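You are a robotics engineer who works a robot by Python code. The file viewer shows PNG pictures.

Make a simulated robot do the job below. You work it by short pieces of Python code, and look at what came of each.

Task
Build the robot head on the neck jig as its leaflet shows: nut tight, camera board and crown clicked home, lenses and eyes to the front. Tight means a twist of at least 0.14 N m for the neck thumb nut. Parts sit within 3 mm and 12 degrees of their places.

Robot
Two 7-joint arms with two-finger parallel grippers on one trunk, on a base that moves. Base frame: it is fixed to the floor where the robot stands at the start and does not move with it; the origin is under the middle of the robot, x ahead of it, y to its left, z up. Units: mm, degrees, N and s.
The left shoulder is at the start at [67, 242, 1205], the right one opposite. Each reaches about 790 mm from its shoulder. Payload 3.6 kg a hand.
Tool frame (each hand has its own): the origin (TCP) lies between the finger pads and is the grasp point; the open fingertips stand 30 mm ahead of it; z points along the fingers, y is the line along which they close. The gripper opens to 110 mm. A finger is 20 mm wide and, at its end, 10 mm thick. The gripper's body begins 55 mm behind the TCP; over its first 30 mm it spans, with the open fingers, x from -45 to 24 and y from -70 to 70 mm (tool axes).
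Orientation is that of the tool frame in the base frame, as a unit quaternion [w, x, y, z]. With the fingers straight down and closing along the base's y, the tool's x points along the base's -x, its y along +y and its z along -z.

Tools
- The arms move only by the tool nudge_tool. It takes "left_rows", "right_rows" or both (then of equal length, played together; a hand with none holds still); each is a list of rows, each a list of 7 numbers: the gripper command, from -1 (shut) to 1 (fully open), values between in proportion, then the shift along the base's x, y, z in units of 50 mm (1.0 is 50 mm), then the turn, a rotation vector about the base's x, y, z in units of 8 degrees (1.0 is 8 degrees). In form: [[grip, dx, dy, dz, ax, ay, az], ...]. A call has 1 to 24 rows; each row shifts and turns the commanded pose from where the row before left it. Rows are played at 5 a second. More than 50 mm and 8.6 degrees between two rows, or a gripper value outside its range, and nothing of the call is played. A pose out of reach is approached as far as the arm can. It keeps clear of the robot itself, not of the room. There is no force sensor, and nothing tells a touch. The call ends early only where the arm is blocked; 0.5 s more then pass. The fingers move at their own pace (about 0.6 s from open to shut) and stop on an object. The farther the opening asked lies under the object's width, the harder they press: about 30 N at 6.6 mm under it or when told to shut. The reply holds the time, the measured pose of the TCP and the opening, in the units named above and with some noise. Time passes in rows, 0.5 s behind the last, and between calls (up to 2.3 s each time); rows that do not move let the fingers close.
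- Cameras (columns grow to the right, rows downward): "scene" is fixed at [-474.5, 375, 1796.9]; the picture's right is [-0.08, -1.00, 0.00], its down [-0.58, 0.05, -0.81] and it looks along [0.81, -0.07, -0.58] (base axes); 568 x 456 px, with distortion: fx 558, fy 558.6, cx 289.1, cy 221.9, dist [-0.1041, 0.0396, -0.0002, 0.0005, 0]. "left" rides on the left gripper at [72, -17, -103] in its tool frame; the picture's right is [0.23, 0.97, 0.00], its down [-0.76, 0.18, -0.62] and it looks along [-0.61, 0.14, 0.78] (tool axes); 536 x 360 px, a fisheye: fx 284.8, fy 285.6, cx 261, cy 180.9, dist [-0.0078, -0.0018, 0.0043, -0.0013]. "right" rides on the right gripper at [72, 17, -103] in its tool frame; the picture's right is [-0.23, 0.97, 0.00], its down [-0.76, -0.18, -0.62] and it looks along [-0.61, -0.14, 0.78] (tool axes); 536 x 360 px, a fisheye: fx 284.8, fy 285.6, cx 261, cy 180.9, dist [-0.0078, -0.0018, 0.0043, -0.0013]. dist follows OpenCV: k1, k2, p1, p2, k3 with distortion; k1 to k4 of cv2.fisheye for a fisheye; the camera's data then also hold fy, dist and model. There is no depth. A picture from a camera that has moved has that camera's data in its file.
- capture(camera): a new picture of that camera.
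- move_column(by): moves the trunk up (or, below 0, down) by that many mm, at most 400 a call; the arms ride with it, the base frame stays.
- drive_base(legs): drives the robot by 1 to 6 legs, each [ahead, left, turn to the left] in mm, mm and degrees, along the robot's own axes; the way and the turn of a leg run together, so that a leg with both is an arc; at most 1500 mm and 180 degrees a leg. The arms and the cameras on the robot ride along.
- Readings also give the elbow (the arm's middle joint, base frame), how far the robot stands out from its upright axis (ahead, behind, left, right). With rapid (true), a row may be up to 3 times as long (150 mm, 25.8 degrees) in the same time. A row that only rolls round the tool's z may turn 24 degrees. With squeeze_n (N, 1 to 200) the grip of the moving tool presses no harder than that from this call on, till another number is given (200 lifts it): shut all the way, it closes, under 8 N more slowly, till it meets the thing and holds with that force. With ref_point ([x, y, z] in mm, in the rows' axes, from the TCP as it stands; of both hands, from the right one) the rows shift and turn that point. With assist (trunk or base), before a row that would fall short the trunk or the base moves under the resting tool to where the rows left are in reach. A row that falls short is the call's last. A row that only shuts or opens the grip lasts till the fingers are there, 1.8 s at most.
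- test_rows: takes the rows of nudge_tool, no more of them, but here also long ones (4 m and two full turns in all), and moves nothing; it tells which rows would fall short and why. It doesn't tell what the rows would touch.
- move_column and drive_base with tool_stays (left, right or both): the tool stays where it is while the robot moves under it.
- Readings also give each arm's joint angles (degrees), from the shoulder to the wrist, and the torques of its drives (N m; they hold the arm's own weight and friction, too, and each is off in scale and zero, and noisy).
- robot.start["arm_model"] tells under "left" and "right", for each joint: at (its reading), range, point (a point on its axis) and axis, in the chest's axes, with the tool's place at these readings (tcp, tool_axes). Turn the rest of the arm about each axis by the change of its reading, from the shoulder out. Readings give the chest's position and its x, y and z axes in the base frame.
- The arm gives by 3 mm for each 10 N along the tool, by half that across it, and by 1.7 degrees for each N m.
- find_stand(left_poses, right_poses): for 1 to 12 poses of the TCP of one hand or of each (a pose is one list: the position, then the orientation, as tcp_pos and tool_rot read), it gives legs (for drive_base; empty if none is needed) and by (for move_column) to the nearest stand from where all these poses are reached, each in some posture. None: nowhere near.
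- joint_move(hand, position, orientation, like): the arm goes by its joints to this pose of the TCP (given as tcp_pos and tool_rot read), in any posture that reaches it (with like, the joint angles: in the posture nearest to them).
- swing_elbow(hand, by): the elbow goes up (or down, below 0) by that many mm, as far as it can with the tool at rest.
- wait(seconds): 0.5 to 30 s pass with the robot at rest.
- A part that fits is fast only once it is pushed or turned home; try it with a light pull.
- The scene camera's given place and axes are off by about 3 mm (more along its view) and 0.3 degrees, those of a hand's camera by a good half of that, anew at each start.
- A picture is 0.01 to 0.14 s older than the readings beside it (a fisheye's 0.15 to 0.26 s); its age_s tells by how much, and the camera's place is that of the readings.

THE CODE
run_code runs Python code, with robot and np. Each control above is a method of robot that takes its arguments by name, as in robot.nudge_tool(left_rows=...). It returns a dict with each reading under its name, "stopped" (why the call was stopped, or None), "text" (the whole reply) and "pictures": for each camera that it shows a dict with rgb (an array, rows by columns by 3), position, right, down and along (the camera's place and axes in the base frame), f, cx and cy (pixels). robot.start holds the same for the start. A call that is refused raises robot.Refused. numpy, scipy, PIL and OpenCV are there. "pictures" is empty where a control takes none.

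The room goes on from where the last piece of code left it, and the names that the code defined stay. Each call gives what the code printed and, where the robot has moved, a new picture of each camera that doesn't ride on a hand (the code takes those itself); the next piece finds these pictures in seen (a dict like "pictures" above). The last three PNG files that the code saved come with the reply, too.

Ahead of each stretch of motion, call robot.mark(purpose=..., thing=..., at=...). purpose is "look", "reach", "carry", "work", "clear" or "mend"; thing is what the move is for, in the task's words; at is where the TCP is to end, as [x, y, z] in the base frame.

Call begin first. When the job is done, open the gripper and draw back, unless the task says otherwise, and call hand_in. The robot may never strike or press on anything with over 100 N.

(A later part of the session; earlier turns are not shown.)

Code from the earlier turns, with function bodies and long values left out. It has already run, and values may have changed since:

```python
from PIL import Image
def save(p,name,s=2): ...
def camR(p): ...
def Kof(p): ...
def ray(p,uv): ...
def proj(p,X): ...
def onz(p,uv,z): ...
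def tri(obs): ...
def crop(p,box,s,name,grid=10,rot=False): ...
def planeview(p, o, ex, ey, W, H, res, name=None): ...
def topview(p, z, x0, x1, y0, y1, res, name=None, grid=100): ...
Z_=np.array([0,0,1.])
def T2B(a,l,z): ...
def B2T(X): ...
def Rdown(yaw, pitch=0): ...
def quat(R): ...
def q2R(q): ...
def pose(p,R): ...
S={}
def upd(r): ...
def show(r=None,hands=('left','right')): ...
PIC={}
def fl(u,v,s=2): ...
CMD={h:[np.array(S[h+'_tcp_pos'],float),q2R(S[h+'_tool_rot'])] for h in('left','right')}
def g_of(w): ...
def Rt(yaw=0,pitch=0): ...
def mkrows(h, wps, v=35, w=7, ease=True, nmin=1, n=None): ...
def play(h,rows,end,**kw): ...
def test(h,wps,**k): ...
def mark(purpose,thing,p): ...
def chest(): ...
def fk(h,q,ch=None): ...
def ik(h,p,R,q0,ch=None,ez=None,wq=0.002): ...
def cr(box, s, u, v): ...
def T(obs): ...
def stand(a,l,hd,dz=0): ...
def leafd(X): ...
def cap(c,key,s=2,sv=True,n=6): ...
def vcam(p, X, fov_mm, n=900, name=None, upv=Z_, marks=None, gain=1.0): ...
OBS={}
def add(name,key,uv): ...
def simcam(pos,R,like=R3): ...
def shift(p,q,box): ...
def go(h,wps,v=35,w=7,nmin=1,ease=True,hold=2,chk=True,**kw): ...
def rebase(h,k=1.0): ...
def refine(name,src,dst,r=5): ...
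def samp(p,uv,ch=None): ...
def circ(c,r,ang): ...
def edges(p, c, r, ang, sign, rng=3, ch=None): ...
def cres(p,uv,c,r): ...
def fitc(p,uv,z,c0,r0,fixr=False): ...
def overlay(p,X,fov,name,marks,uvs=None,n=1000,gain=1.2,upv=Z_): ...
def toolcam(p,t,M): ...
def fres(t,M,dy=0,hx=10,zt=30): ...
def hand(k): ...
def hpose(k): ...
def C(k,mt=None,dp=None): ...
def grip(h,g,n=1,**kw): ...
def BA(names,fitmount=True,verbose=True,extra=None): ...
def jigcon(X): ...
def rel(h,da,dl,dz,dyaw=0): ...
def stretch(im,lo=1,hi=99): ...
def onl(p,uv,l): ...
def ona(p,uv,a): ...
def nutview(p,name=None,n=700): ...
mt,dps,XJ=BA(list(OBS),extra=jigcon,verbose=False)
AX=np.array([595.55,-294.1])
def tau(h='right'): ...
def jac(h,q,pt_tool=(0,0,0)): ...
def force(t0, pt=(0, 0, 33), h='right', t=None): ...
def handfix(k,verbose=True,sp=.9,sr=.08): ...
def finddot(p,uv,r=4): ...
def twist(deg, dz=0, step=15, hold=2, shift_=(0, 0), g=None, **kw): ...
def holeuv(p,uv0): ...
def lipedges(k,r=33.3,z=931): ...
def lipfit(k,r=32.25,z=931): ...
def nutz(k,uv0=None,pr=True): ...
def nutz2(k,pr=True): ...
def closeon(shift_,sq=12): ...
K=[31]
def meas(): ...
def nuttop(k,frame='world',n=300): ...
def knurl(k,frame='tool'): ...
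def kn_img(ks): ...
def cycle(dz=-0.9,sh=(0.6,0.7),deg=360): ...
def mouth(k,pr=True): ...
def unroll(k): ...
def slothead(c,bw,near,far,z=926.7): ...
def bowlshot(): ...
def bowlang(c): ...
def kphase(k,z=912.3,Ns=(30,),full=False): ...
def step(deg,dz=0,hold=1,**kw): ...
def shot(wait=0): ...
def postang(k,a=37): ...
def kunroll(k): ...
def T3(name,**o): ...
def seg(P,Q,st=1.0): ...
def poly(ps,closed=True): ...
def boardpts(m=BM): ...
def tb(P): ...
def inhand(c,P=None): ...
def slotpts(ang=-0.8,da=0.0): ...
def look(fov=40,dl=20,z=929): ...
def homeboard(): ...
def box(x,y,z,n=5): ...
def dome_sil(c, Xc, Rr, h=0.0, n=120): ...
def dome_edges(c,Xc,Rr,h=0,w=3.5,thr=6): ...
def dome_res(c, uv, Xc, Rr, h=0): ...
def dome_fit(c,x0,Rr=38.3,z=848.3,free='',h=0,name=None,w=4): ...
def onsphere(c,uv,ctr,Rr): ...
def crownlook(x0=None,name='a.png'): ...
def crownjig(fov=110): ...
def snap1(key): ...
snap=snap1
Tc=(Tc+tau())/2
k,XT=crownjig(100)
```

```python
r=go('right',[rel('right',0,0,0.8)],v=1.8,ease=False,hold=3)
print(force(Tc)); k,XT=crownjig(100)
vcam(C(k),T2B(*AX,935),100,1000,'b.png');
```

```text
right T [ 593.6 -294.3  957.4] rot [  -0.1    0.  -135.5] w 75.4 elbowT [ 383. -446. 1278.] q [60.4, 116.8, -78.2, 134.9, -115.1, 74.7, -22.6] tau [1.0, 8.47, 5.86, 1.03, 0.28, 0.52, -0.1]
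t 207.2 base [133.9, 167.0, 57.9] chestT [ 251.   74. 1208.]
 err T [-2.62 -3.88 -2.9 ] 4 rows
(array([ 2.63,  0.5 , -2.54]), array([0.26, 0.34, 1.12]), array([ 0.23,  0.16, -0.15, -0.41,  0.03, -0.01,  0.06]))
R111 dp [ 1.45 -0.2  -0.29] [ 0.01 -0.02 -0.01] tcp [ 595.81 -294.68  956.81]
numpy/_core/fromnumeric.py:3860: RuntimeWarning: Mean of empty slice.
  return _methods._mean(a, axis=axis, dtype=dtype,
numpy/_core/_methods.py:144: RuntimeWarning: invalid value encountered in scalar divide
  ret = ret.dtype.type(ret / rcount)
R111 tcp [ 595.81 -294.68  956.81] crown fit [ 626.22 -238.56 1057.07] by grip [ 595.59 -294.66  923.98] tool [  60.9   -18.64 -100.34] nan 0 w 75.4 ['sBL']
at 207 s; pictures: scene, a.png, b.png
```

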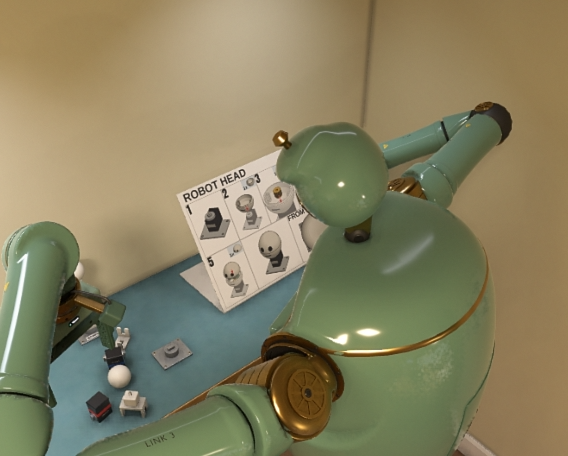

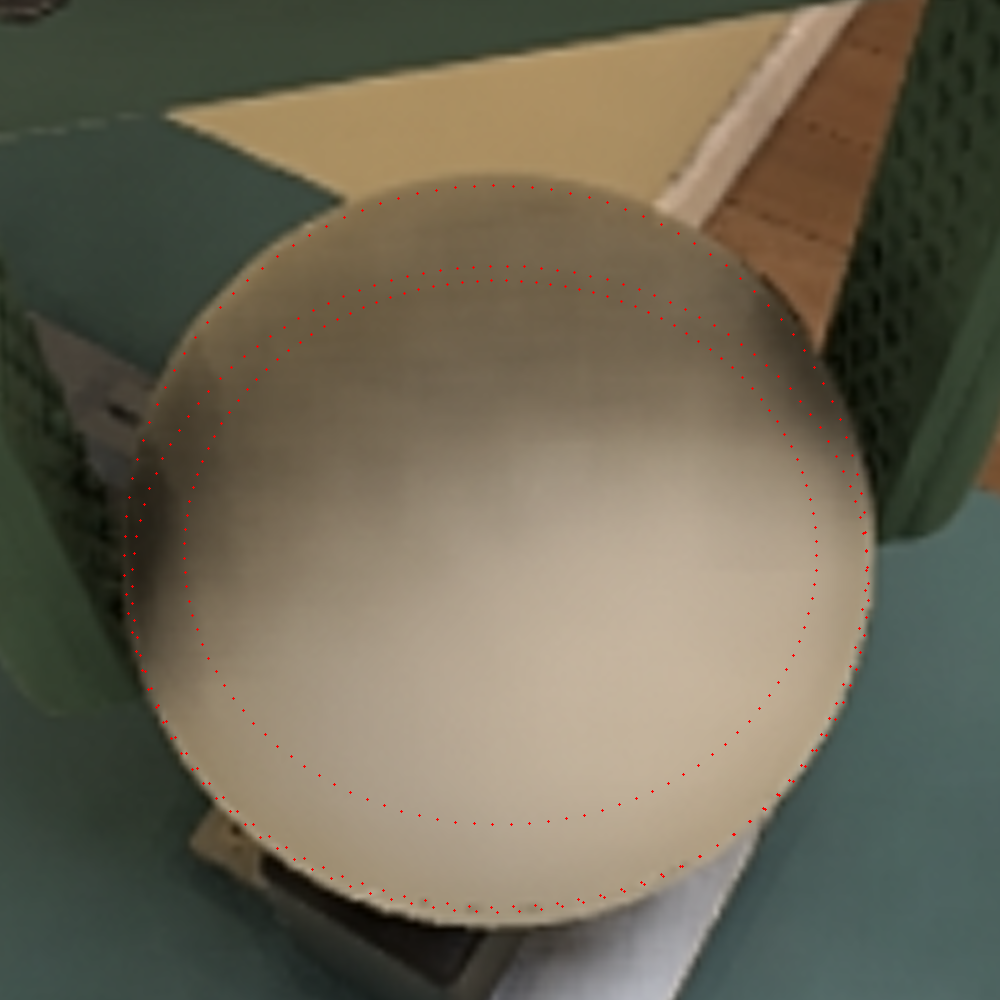

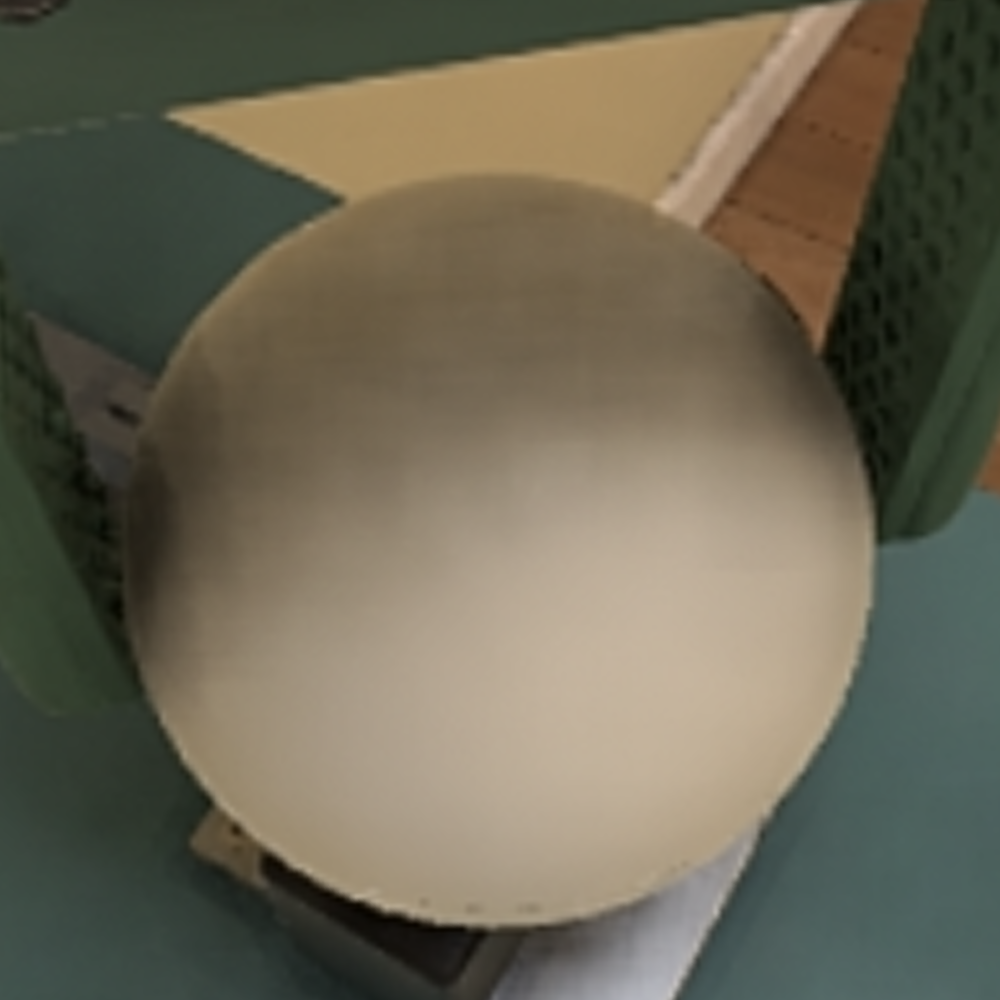

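```python
r=go('right',[rel('right',0,0,2.6)],v=1.3,ease=False,hold=3,squeeze_n=5.5)
print(force(Tc))
K[0]+=1; k='R%d'%K[0]; c=snap(k); print(k,B2T(c['tcp']))
def ballfit(c,x0=(595.7,-294.1,926.7),name=None):
    X=T2B(*x0); uvs=None
    for w in (3,2):
        d=c['position']-X; D=np.linalg.norm(d); d/=D; e1=np.cross(Z_,d); e1/=np.linalg.norm(e1); e2=np.cross(d,e1); t=np.radians(np.arange(0,360,3))
        P=X+d*38.3**2/D+np.sqrt(38.3**2-38.3**4/D**2)*(np.cos(t)[:,None]*e1+np.sin(t)[:,None]*e2)
    return P
overlay(c,T2B(*AX,935),100,'a.png',[ballfit(c)],gain=1.0); vcam(c,T2B(*AX,935),100,1000,'b.png');
```

```text
right T [ 595.2 -293.6  960.8] rot [  -0.4   -0.2 -135.6] w 75.6 elbowT [ 384. -448. 1280.] q [60.3, 116.9, -77.5, 135.0, -114.8, 75.5, -22.7] tau [1.68, 7.85, 6.64, 1.21, 0.38, -0.03, -0.17]
t 208.5 base [133.9, 167.0, 57.8] chestT [ 250.   73. 1208.]
 err T [-0.95 -3.11 -2.1 ] 6 rows
(array([ 0.6 , -1.93, -2.61]), array([0.26, 0.34, 1.11]), array([ 0.34, -0.16, -0.13, -0.28,  0.01,  0.01,  0.13]))
R112 dp [ 0.65 -0.29 -0.12] [ 0.   -0.01 -0.  ] tcp [ 596.19 -294.35  960.69]
R112 [ 596.19 -294.35  960.69]
at 209 s; pictures: scene, a.png, b.png
```

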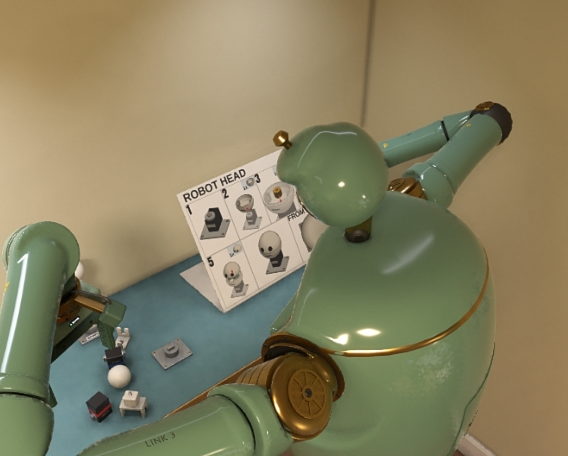

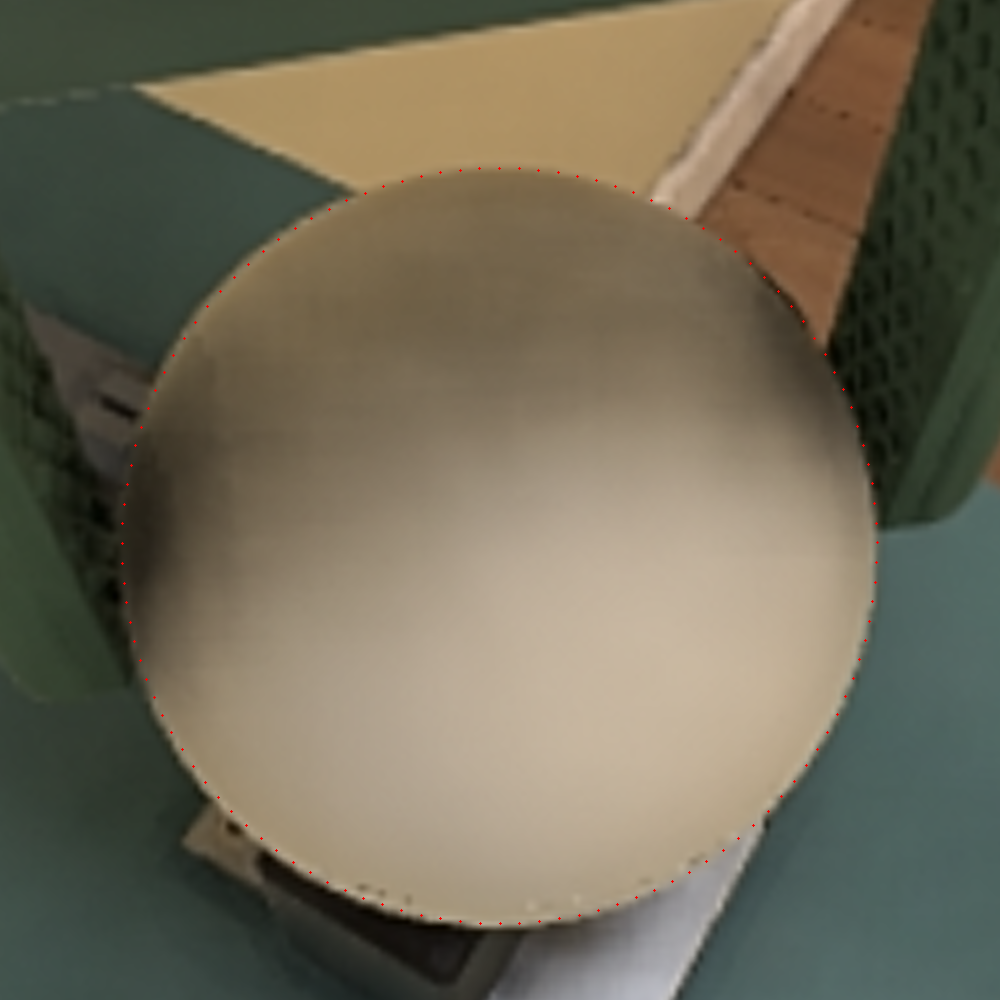

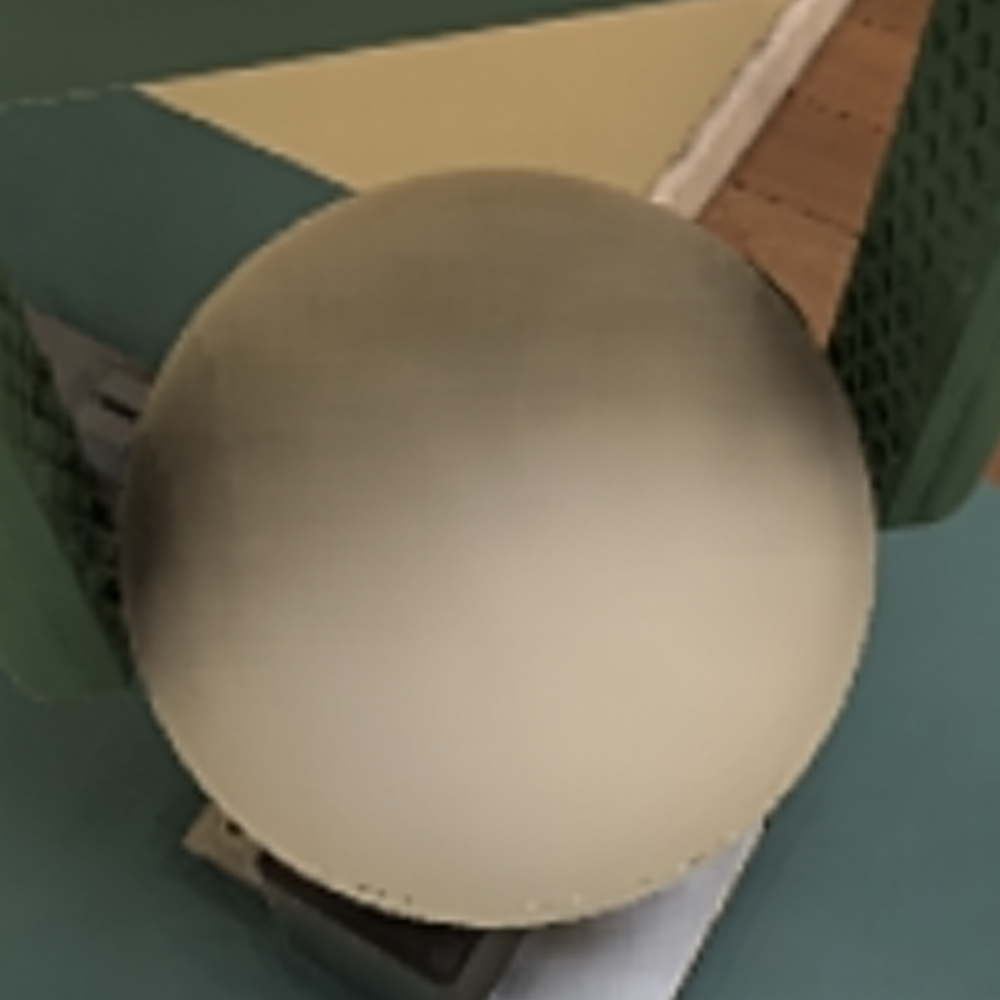

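```python
grip('right',-1,1,squeeze_n=200)
r=go('right',[rel('right',0,0,-8.5)],v=2.2,ease=False,hold=3)
print(force(Tc))
K[0]+=1; k='R%d'%K[0]; c=snap(k); print(k,B2T(c['tcp']))
overlay(c,T2B(*AX,935),100,'a.png',[ballfit(c)],gain=1.0);
```

```text
right T [ 595.1 -293.7  960.8] rot [   0.3    0.  -135.4] w 74.6 elbowT [ 382. -450. 1278.] q [60.5, 117.2, -77.8, 135.0, -114.5, 74.8, -23.0] tau [1.48, 7.69, 6.44, 1.6, 0.38, -0.09, -0.15]
t 209.0 base [133.9, 167.0, 57.9] chestT [ 250.   73. 1208.]
right T [ 595.  -293.7  960.6] rot [   0.4   -0.1 -135.4] w 74.5 elbowT [ 385. -447. 1279.] q [60.4, 117.2, -77.9, 134.9, -114.7, 74.5, -22.9] tau [-1.56, 4.03, 1.91, 1.86, 0.61, -0.07, -0.19]
t 210.5 base [133.9, 166.9, 57.8] chestT [ 249.   73. 1208.]
 err T [-1.15 -3.21  6.2 ] 7 rows
(array([ 0.76, -3.4 , 18.6 ]), array([0.27, 0.34, 1.12]), array([ 0.25,  0.24, -0.19, -0.48,  0.03, -0.01,  0.15]))
R113 dp [ 0.36 -0.36 -0.05] [-0.   -0.01 -0.  ] tcp [ 595.73 -294.63  960.02]
R113 [ 595.73 -294.63  960.02]
at 211 s; pictures: scene, a.png
```

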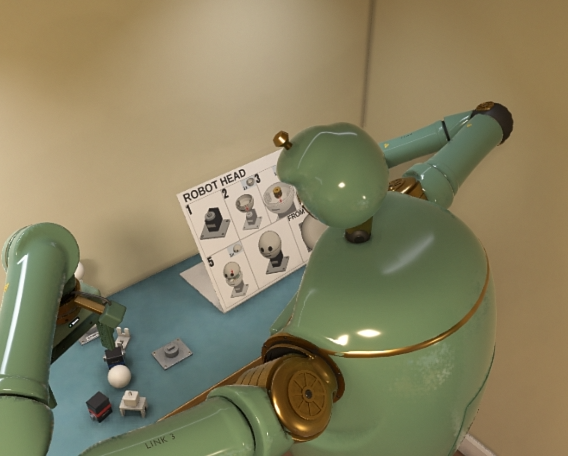

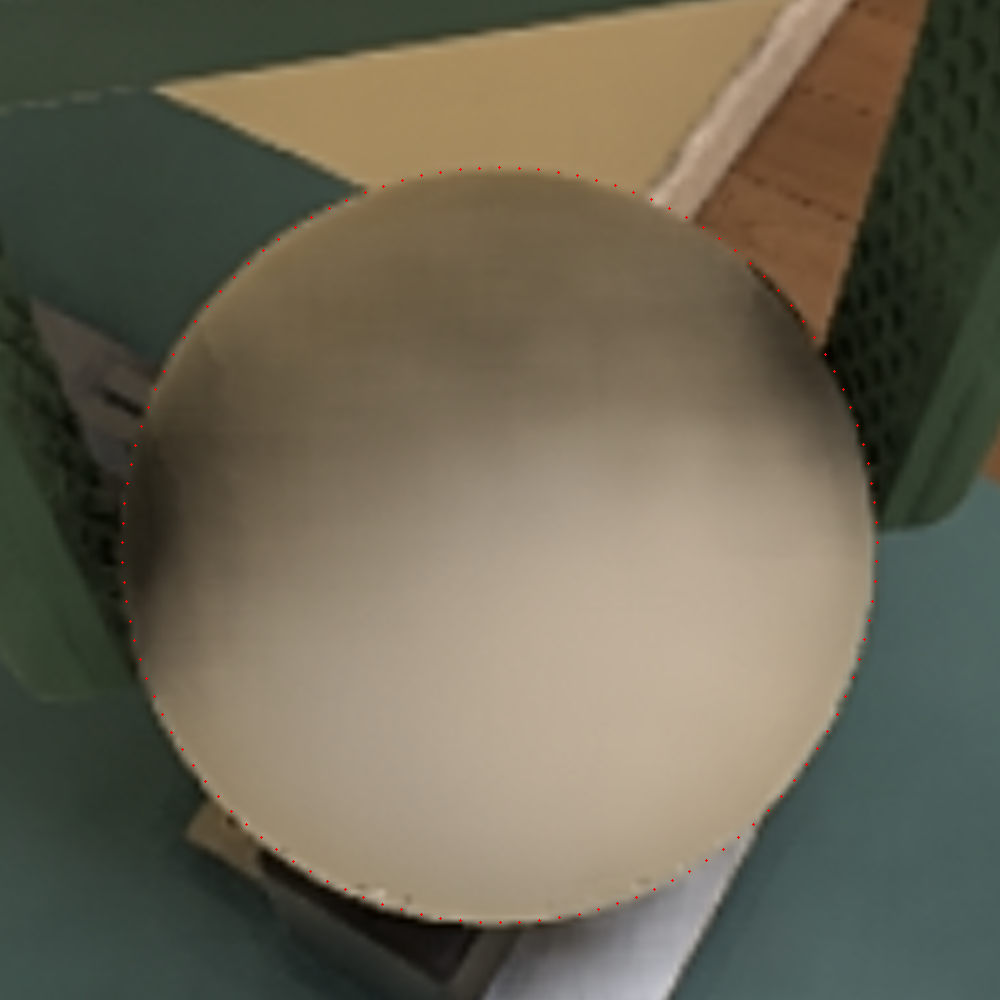

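```python
r=go('right',[rel('right',0,0,-2.6)],v=2.6,ease=False,hold=1)
print(force(Tc)[0])
r=go('right',[rel('right',0,0,11.3)],v=3,ease=False,hold=3)
print(B2T(CMD['right'][0]),force(Tc))
K[0]+=1; k='R%d'%K[0]; c=snap(k); print(k,B2T(c['tcp']))
overlay(c,T2B(*AX,935),100,'a.png',[ballfit(c)],gain=1.0);
```

```text
right T [ 595.  -295.   958.8] rot [   0.8   -0.7 -135.5] w 74.5 elbowT [ 385. -447. 1279.] q [60.4, 117.1, -78.2, 135.1, -115.4, 74.0, -22.1] tau [-2.69, 3.0, 0.71, 1.56, 0.49, -0.28, -0.2]
t 211.4 base [133.9, 167.0, 57.9] chestT [ 249.   74. 1208.]
 err T [-1.23 -4.51  7.  ] 3 rows
[-0.53 -3.46 25.99]
right T [ 594.1 -293.   963.2] rot [   0.4   -0.1 -135.2] w 74.4 elbowT [ 386. -446. 1282.] q [60.2, 117.5, -77.2, 135.4, -114.3, 74.8, -23.0] tau [0.27, 6.54, 5.26, 0.3, -0.1, -0.21, -0.04]
t 213.3 base [133.9, 167.0, 57.8] chestT [ 250.   73. 1207.]
 err T [-2.13 -2.51  0.1 ] 7 rows
[ 596.2  -290.45  963.1 ] (array([-1.15, -0.35,  6.51]), array([0.27, 0.34, 1.12]), array([ 0.56,  0.34, -0.38, -0.29,  0.02, -0.01, -0.  ]))
R114 dp [ 0.23  0.7  -0.08] [0.01 0.   0.  ] tcp [ 594.48 -292.66  962.79]
R114 [ 594.48 -292.66  962.79]
at 213 s; pictures: scene, a.png
```

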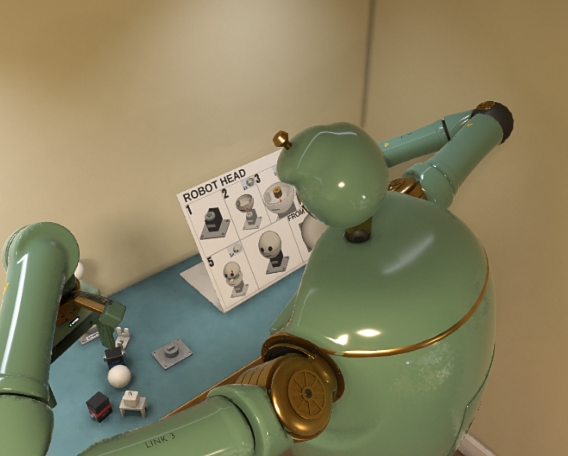

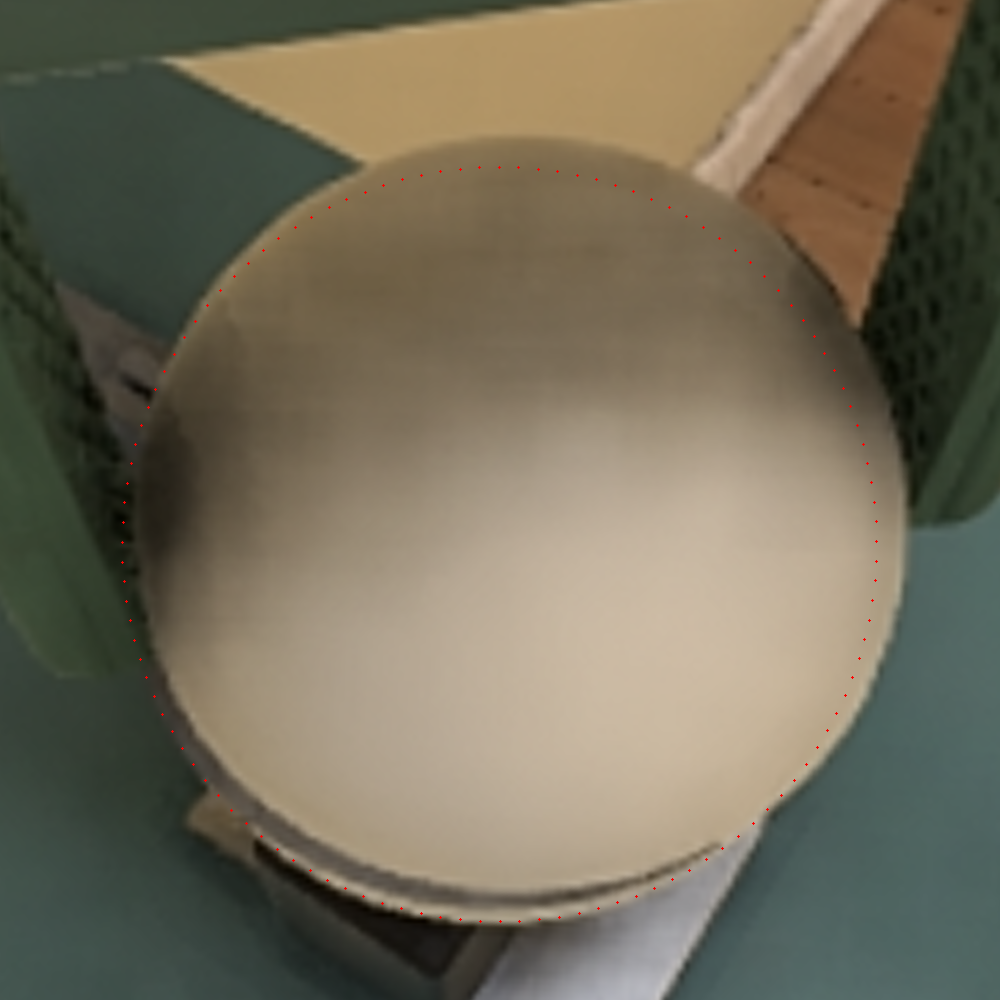

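```python
c=C('R114'); t=B2T(c['tcp'])
x,e,n=dome_fit(c,(594,-292.5),z=931,free='z',w=2.5,name='a.png'); print(x,e,n,(T2B(*x[:3])-c['tcp'])@c['R'])
bkA,fwA,im=vcam(c,T2B(615,-272,928),70,1000,None,gain=1.0); Image.fromarray(stretch(im)).save('b.png')
im=Image.fromarray(PIC['R114']['rgb'][::-1,::-1]); im.resize((1072,720),Image.LANCZOS).save('c.png')
```

```text
[ 594.52 -292.53  931.09   38.3     0.  ] 0.09909868954338867 87 [-0.   -0.17 31.7 ]
at 213 s; pictures: a.png, b.png, c.png
```

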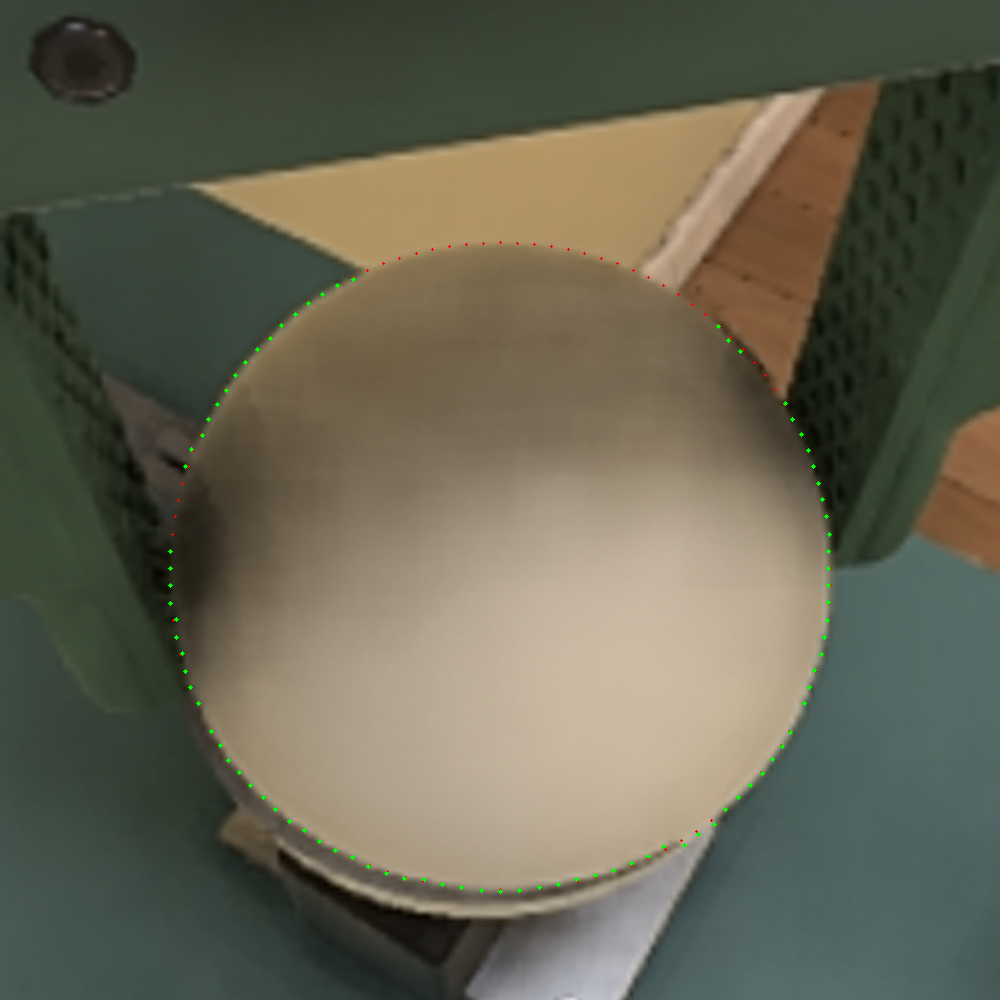

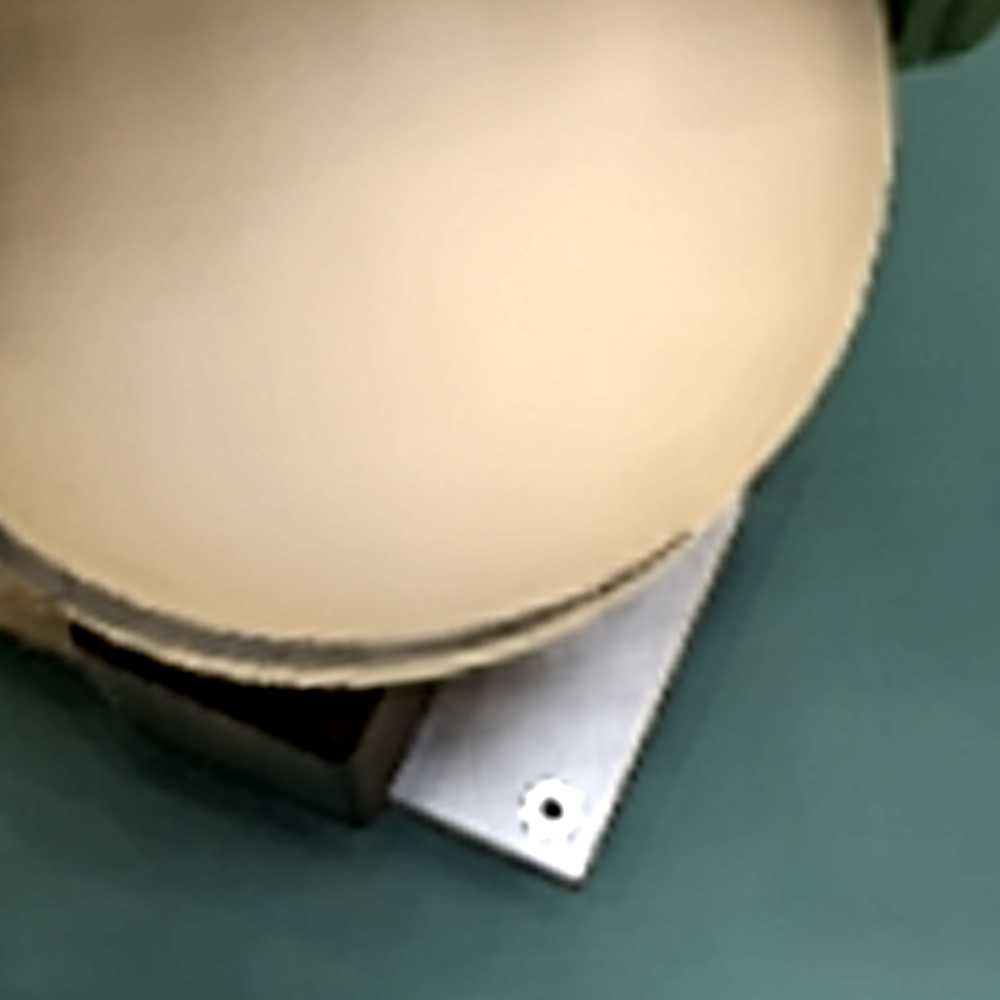

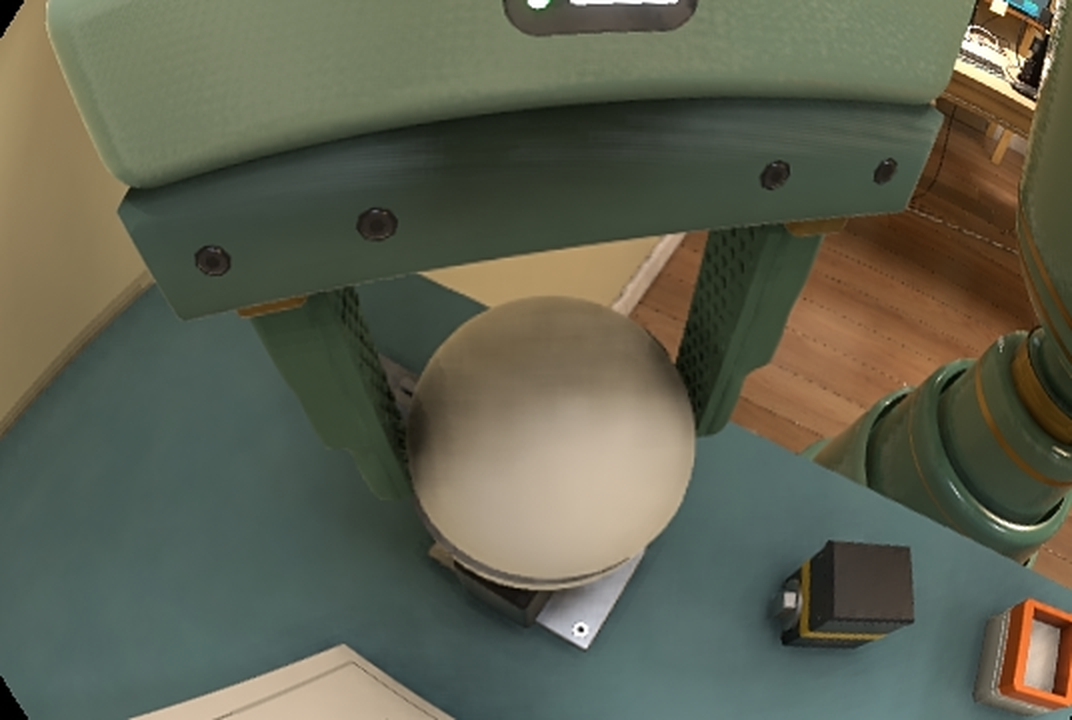

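```python
mark('mend','crown',T2B(595.8,-294.2,958.4))
r=go('right',[rel('right',0,0,3),rel('right',1.1,-1.3,16.5)],v=5,hold=3,squeeze_n=8)
def crownjig2(tz=31.7):
    K[0]+=1; k='R%d'%K[0]; c=snap(k); XT=B2T(c['tcp']+c['R']@np.array([0,-0.17,tz]))
    try: x,e,n=dome_fit(c,XT[:2],z=XT[2],free='z',w=2.0)
    except Exception: x,e,n=np.zeros(5),0,0
    print(k,'tcp',B2T(c['tcp']),'by grip',XT,'fit',x[:3],'tool',(T2B(*x[:3])-c['tcp'])@c['R'],round(e,2),n,'w',S['right_grip_width'],'F',force(Tc)[0])
    overlay(c,T2B(*AX,935),110,'a.png',[ballfit(c)]+list(dome_sil(c,T2B(*XT),38.3)),gain=1.0); return k,XT
k,XT=crownjig2()
```

```text
right T [ 596.  -295.8  977.3] rot [  -0.1    0.  -135.2] w 75.0 elbowT [ 377. -445. 1286.] q [60.2, 118.7, -74.1, 135.1, -112.1, 77.6, -25.7] tau [1.18, 7.21, 5.98, 0.1, 0.0, -0.04, -0.05]
t 215.0 base [133.9, 167.0, 57.9] chestT [ 251.   73. 1207.]
 err T [-1.33 -4.05 -2.3 ] 8 rows
R115 dp [ 1.29  0.23 -0.26] [ 0.01 -0.02 -0.  ] tcp [ 597.16 -295.54  977.4 ]
R115 tcp [ 597.16 -295.54  977.4 ] by grip [ 597.02 -295.42  945.7 ] fit [ 597.04 -295.44  945.65] tool [ 0.01 -0.14 31.76] 0.1 86 w 75.0 F [-0.29 -0.14  1.45]
at 215 s; pictures: scene, a.png
```

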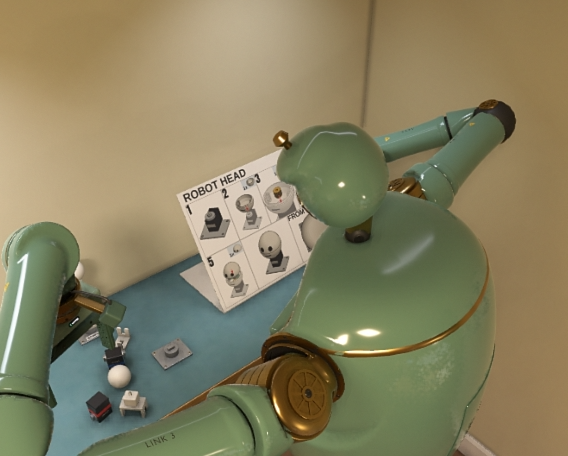

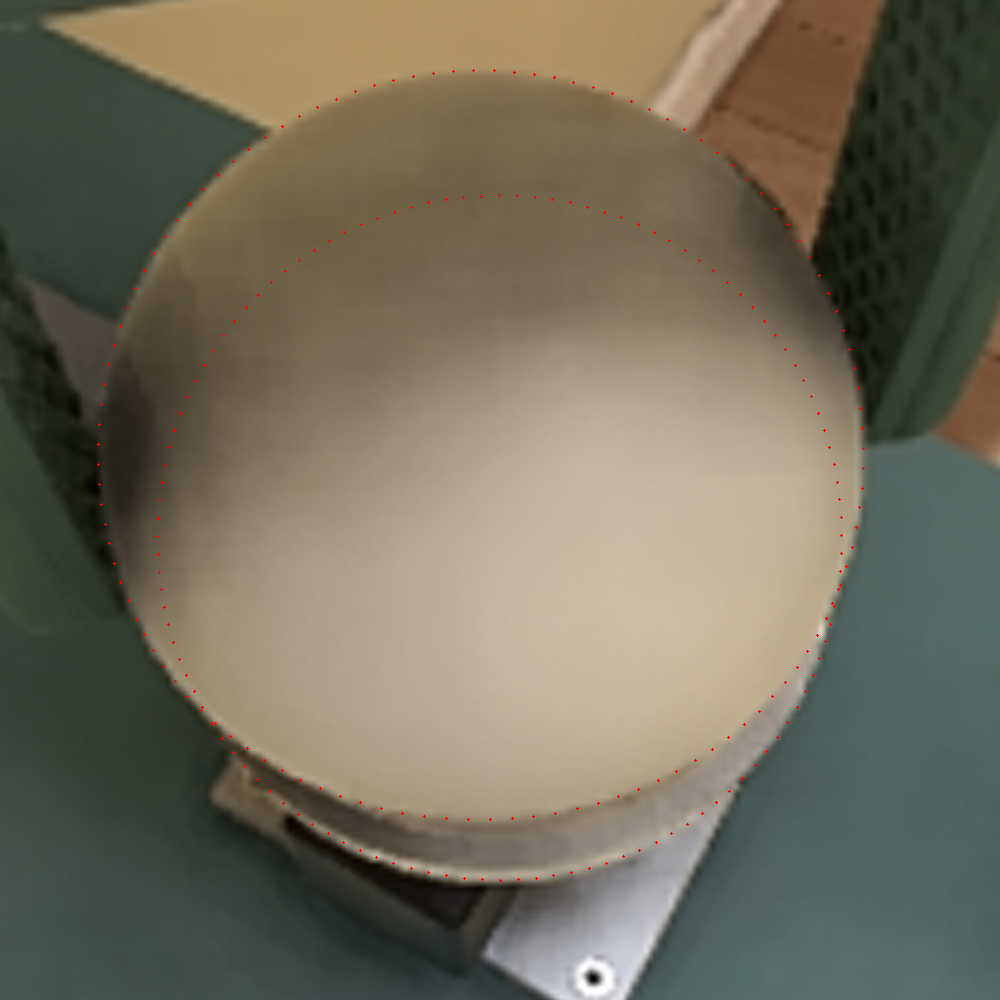

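```python
r=go('right',[rel('right',-1.1,1.1,-4),rel('right',-1.1,1.1,-13.2)],v=5,hold=3)
k,XT=crownjig2()
```

```text
right T [ 594.9 -294.3  964.4] rot [  -0.1    0.  -135.2] w 75.0 elbowT [ 386. -448. 1282.] q [59.6, 117.5, -76.2, 135.0, -113.6, 75.3, -23.7] tau [1.64, 8.38, 6.14, 0.17, 0.02, 0.0, -0.04]
t 216.5 base [133.9, 167.0, 57.9] chestT [ 251.   73. 1207.]
 err T [-1.34 -3.61 -2.  ] 7 rows
R116 dp [ 0.78  0.21 -0.17] [ 0.01 -0.01 -0.  ] tcp [ 596.49 -294.27  964.83]
R116 tcp [ 596.49 -294.27  964.83] by grip [ 596.35 -294.15  933.13] fit [ 596.4  -294.13  933.1 ] tool [ 0.05 -0.15 31.73] 0.1 89 w 75.0 F [ 0.01  0.08 -0.93]
at 217 s; pictures: scene, a.png
```

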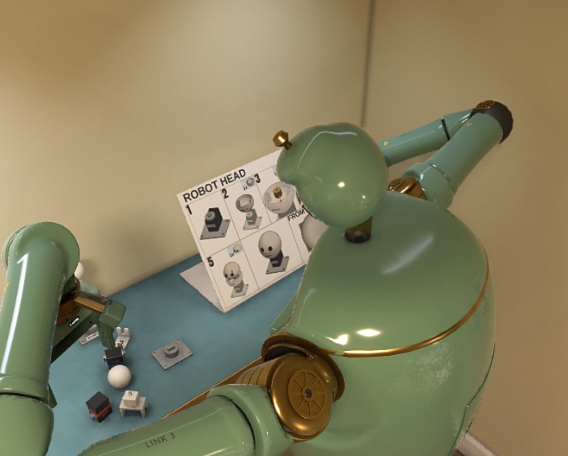

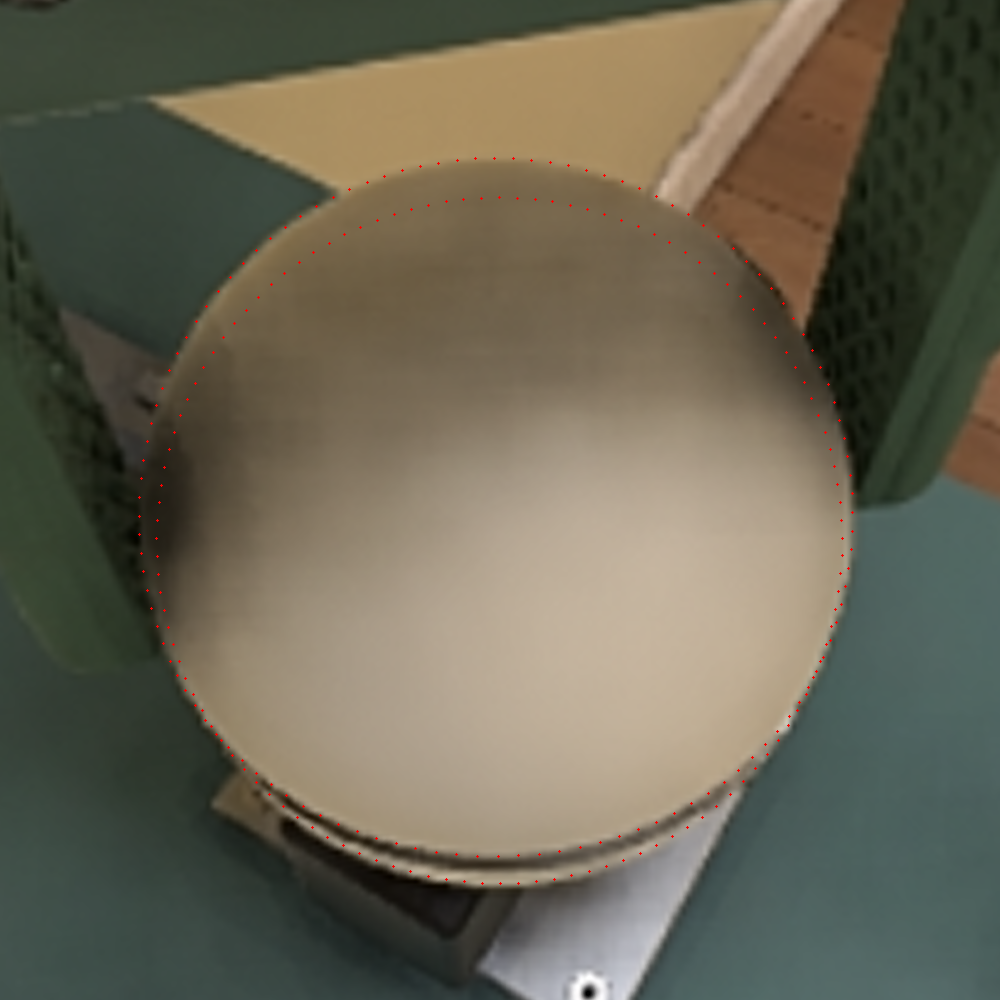

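```python
r=go('right',[rel('right',-0.4,-0.1,-1.5),rel('right',-0.4,-0.1,-8.3)],v=2,ease=False,hold=3)
print(B2T(CMD['right'][0])); k,XT=crownjig2()
vcam(C(k),T2B(*AX,935),100,1000,'b.png');
```

```text
right T [ 594.4 -293.7  958. ] rot [   0.2   -0.4 -135.2] w 74.9 elbowT [ 389. -448. 1282.] q [59.3, 117.0, -77.3, 134.9, -114.7, 74.0, -22.5] tau [0.5, 7.72, 4.6, 0.36, 0.03, 0.1, -0.09]
t 218.2 base [133.9, 167.0, 57.8] chestT [ 250.   73. 1207.]
 err T [-1.39 -2.94 -0.1 ] 8 rows
[ 595.8  -290.75  958.1 ]
R117 dp [ 0.48 -0.44 -0.07] [-0.   -0.01 -0.  ] tcp [ 595.71 -294.39  957.8 ]
R117 tcp [ 595.71 -294.39  957.8 ] by grip [ 595.74 -294.38  926.1 ] fit [ 596.44 -293.99  926.63] tool [ 0.78  0.05 31.17] 0.26 88 w 74.9 F [0.44 0.38 5.12]
at 218 s; pictures: scene, a.png, b.png
```

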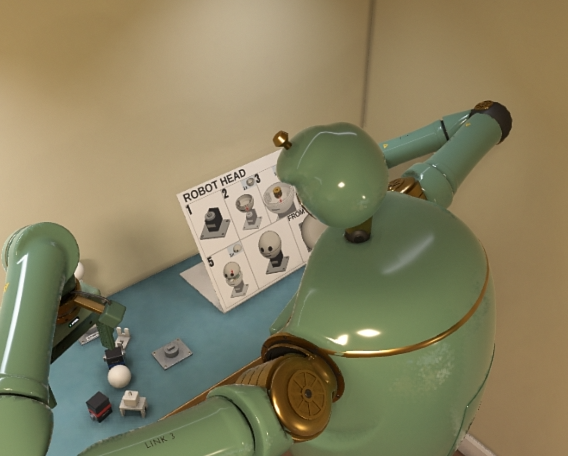

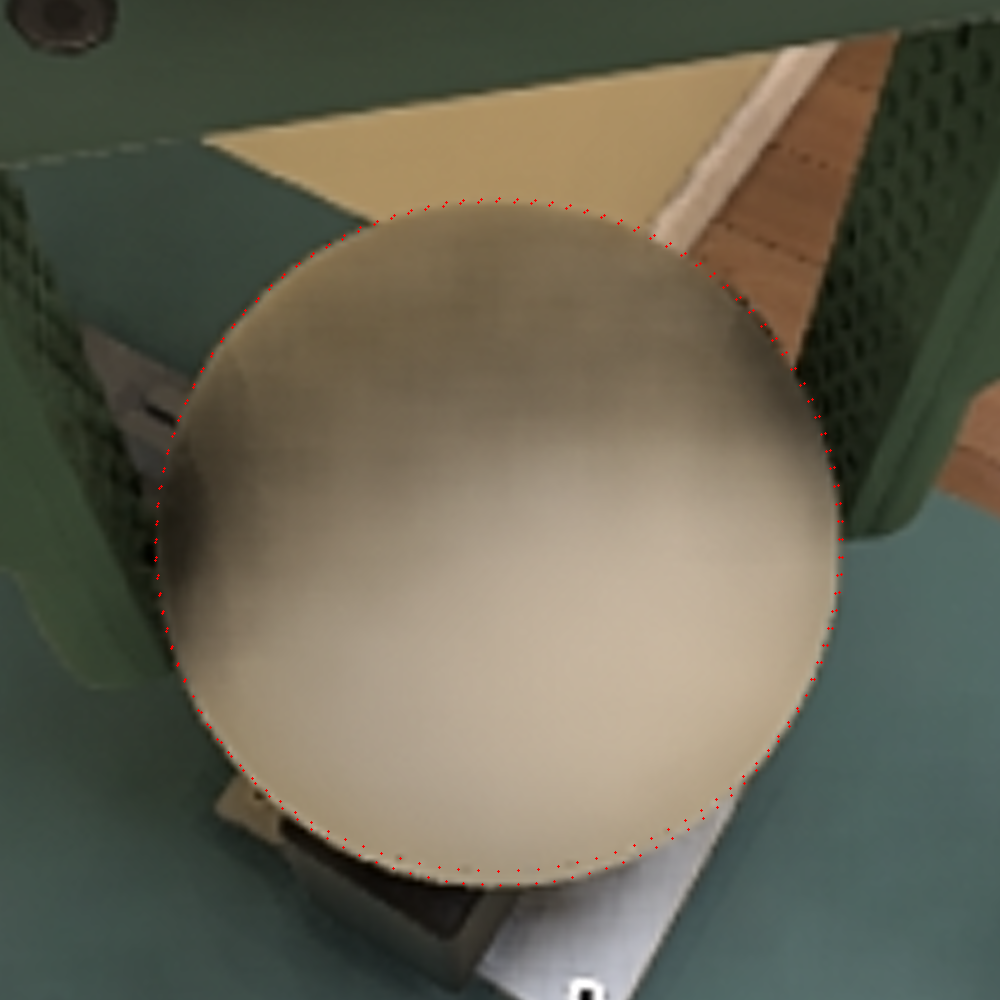

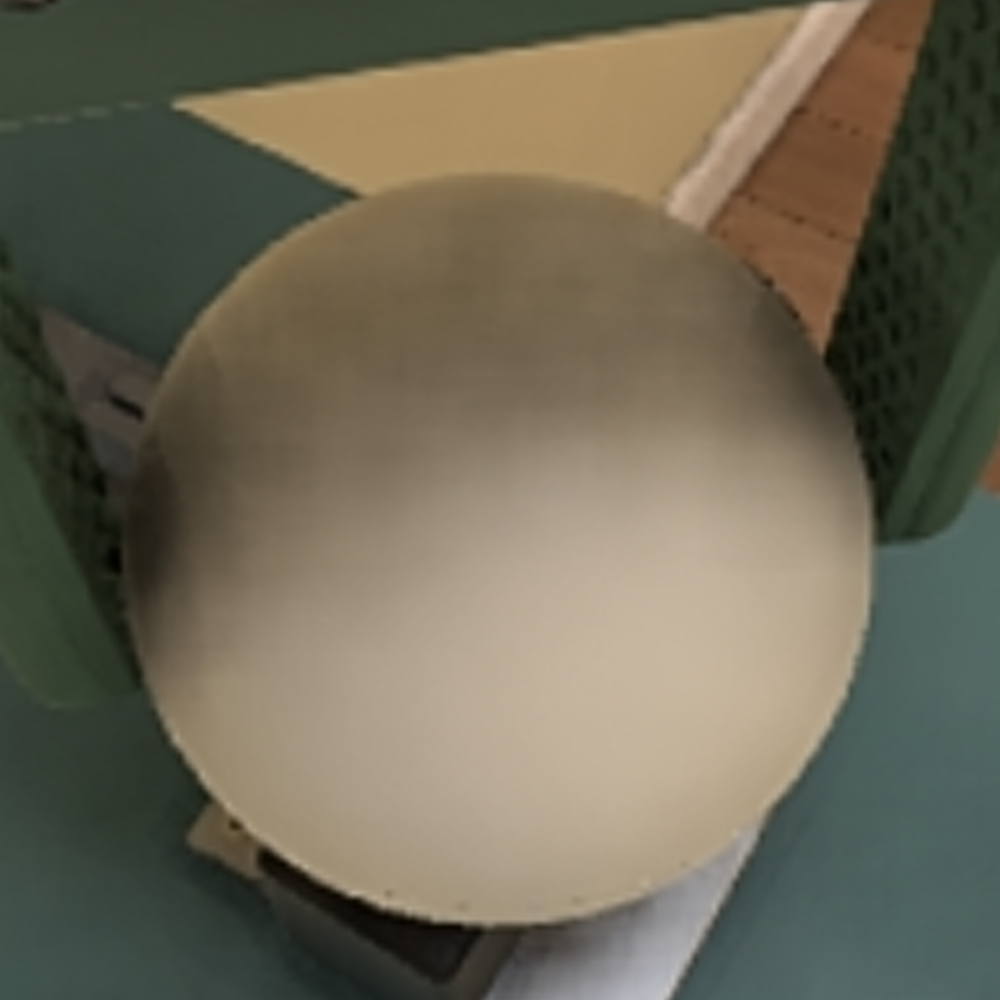

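```python
mark('work','crown',T2B(595.8,-294.3,960.5))
r=go('right',[rel('right',0,0,-1.5)],v=1.5,ease=False,hold=2)
print(force(Tc)[0])
r=go('right',[rel('right',0,0,6.0)],v=1.5,ease=False,hold=3,squeeze_n=5.5)
print(B2T(CMD['right'][0])); k,XT=crownjig2(33)
vcam(C(k),T2B(*AX,935),100,1000,'b.png');
```

```text
right T [ 594.3 -293.7  957.6] rot [   0.2   -0.2 -135.3] w 74.9 elbowT [ 386. -445. 1284.] q [59.3, 117.1, -77.5, 134.9, -114.7, 73.7, -22.4] tau [-0.47, 6.45, 3.56, 0.82, 0.24, 0.25, -0.17]
t 218.9 base [133.9, 167.0, 57.9] chestT [ 250.   73. 1207.]
 err T [-1.53 -2.96  1.  ] 3 rows
[ 1.39 -0.26  9.42]
right T [ 595.5 -295.8  960.3] rot [  -0.1    0.5 -135.5] w 74.9 elbowT [ 387. -446. 1282.] q [59.3, 117.2, -77.0, 134.6, -113.7, 74.2, -23.1] tau [1.55, 8.34, 7.27, 0.15, -0.18, -0.16, -0.17]
t 220.4 base [133.9, 166.9, 57.8] chestT [ 251.   73. 1207.]
 err T [-0.33 -5.06 -2.3 ] 7 rows
[ 595.8  -290.75  962.6 ]
R118 dp [ 0.05  0.41 -0.03] [0.01 0.   0.  ] tcp [ 595.83 -295.    960.15]
R118 tcp [ 595.83 -295.    960.15] by grip [ 595.58 -294.72  927.15] fit [ 596.74 -293.9   927.46] tool [ 1.4   0.05 32.69] 0.21 90 w 74.9 F [-1.05  0.35 -2.73]
at 220 s; pictures: scene, a.png, b.png
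```

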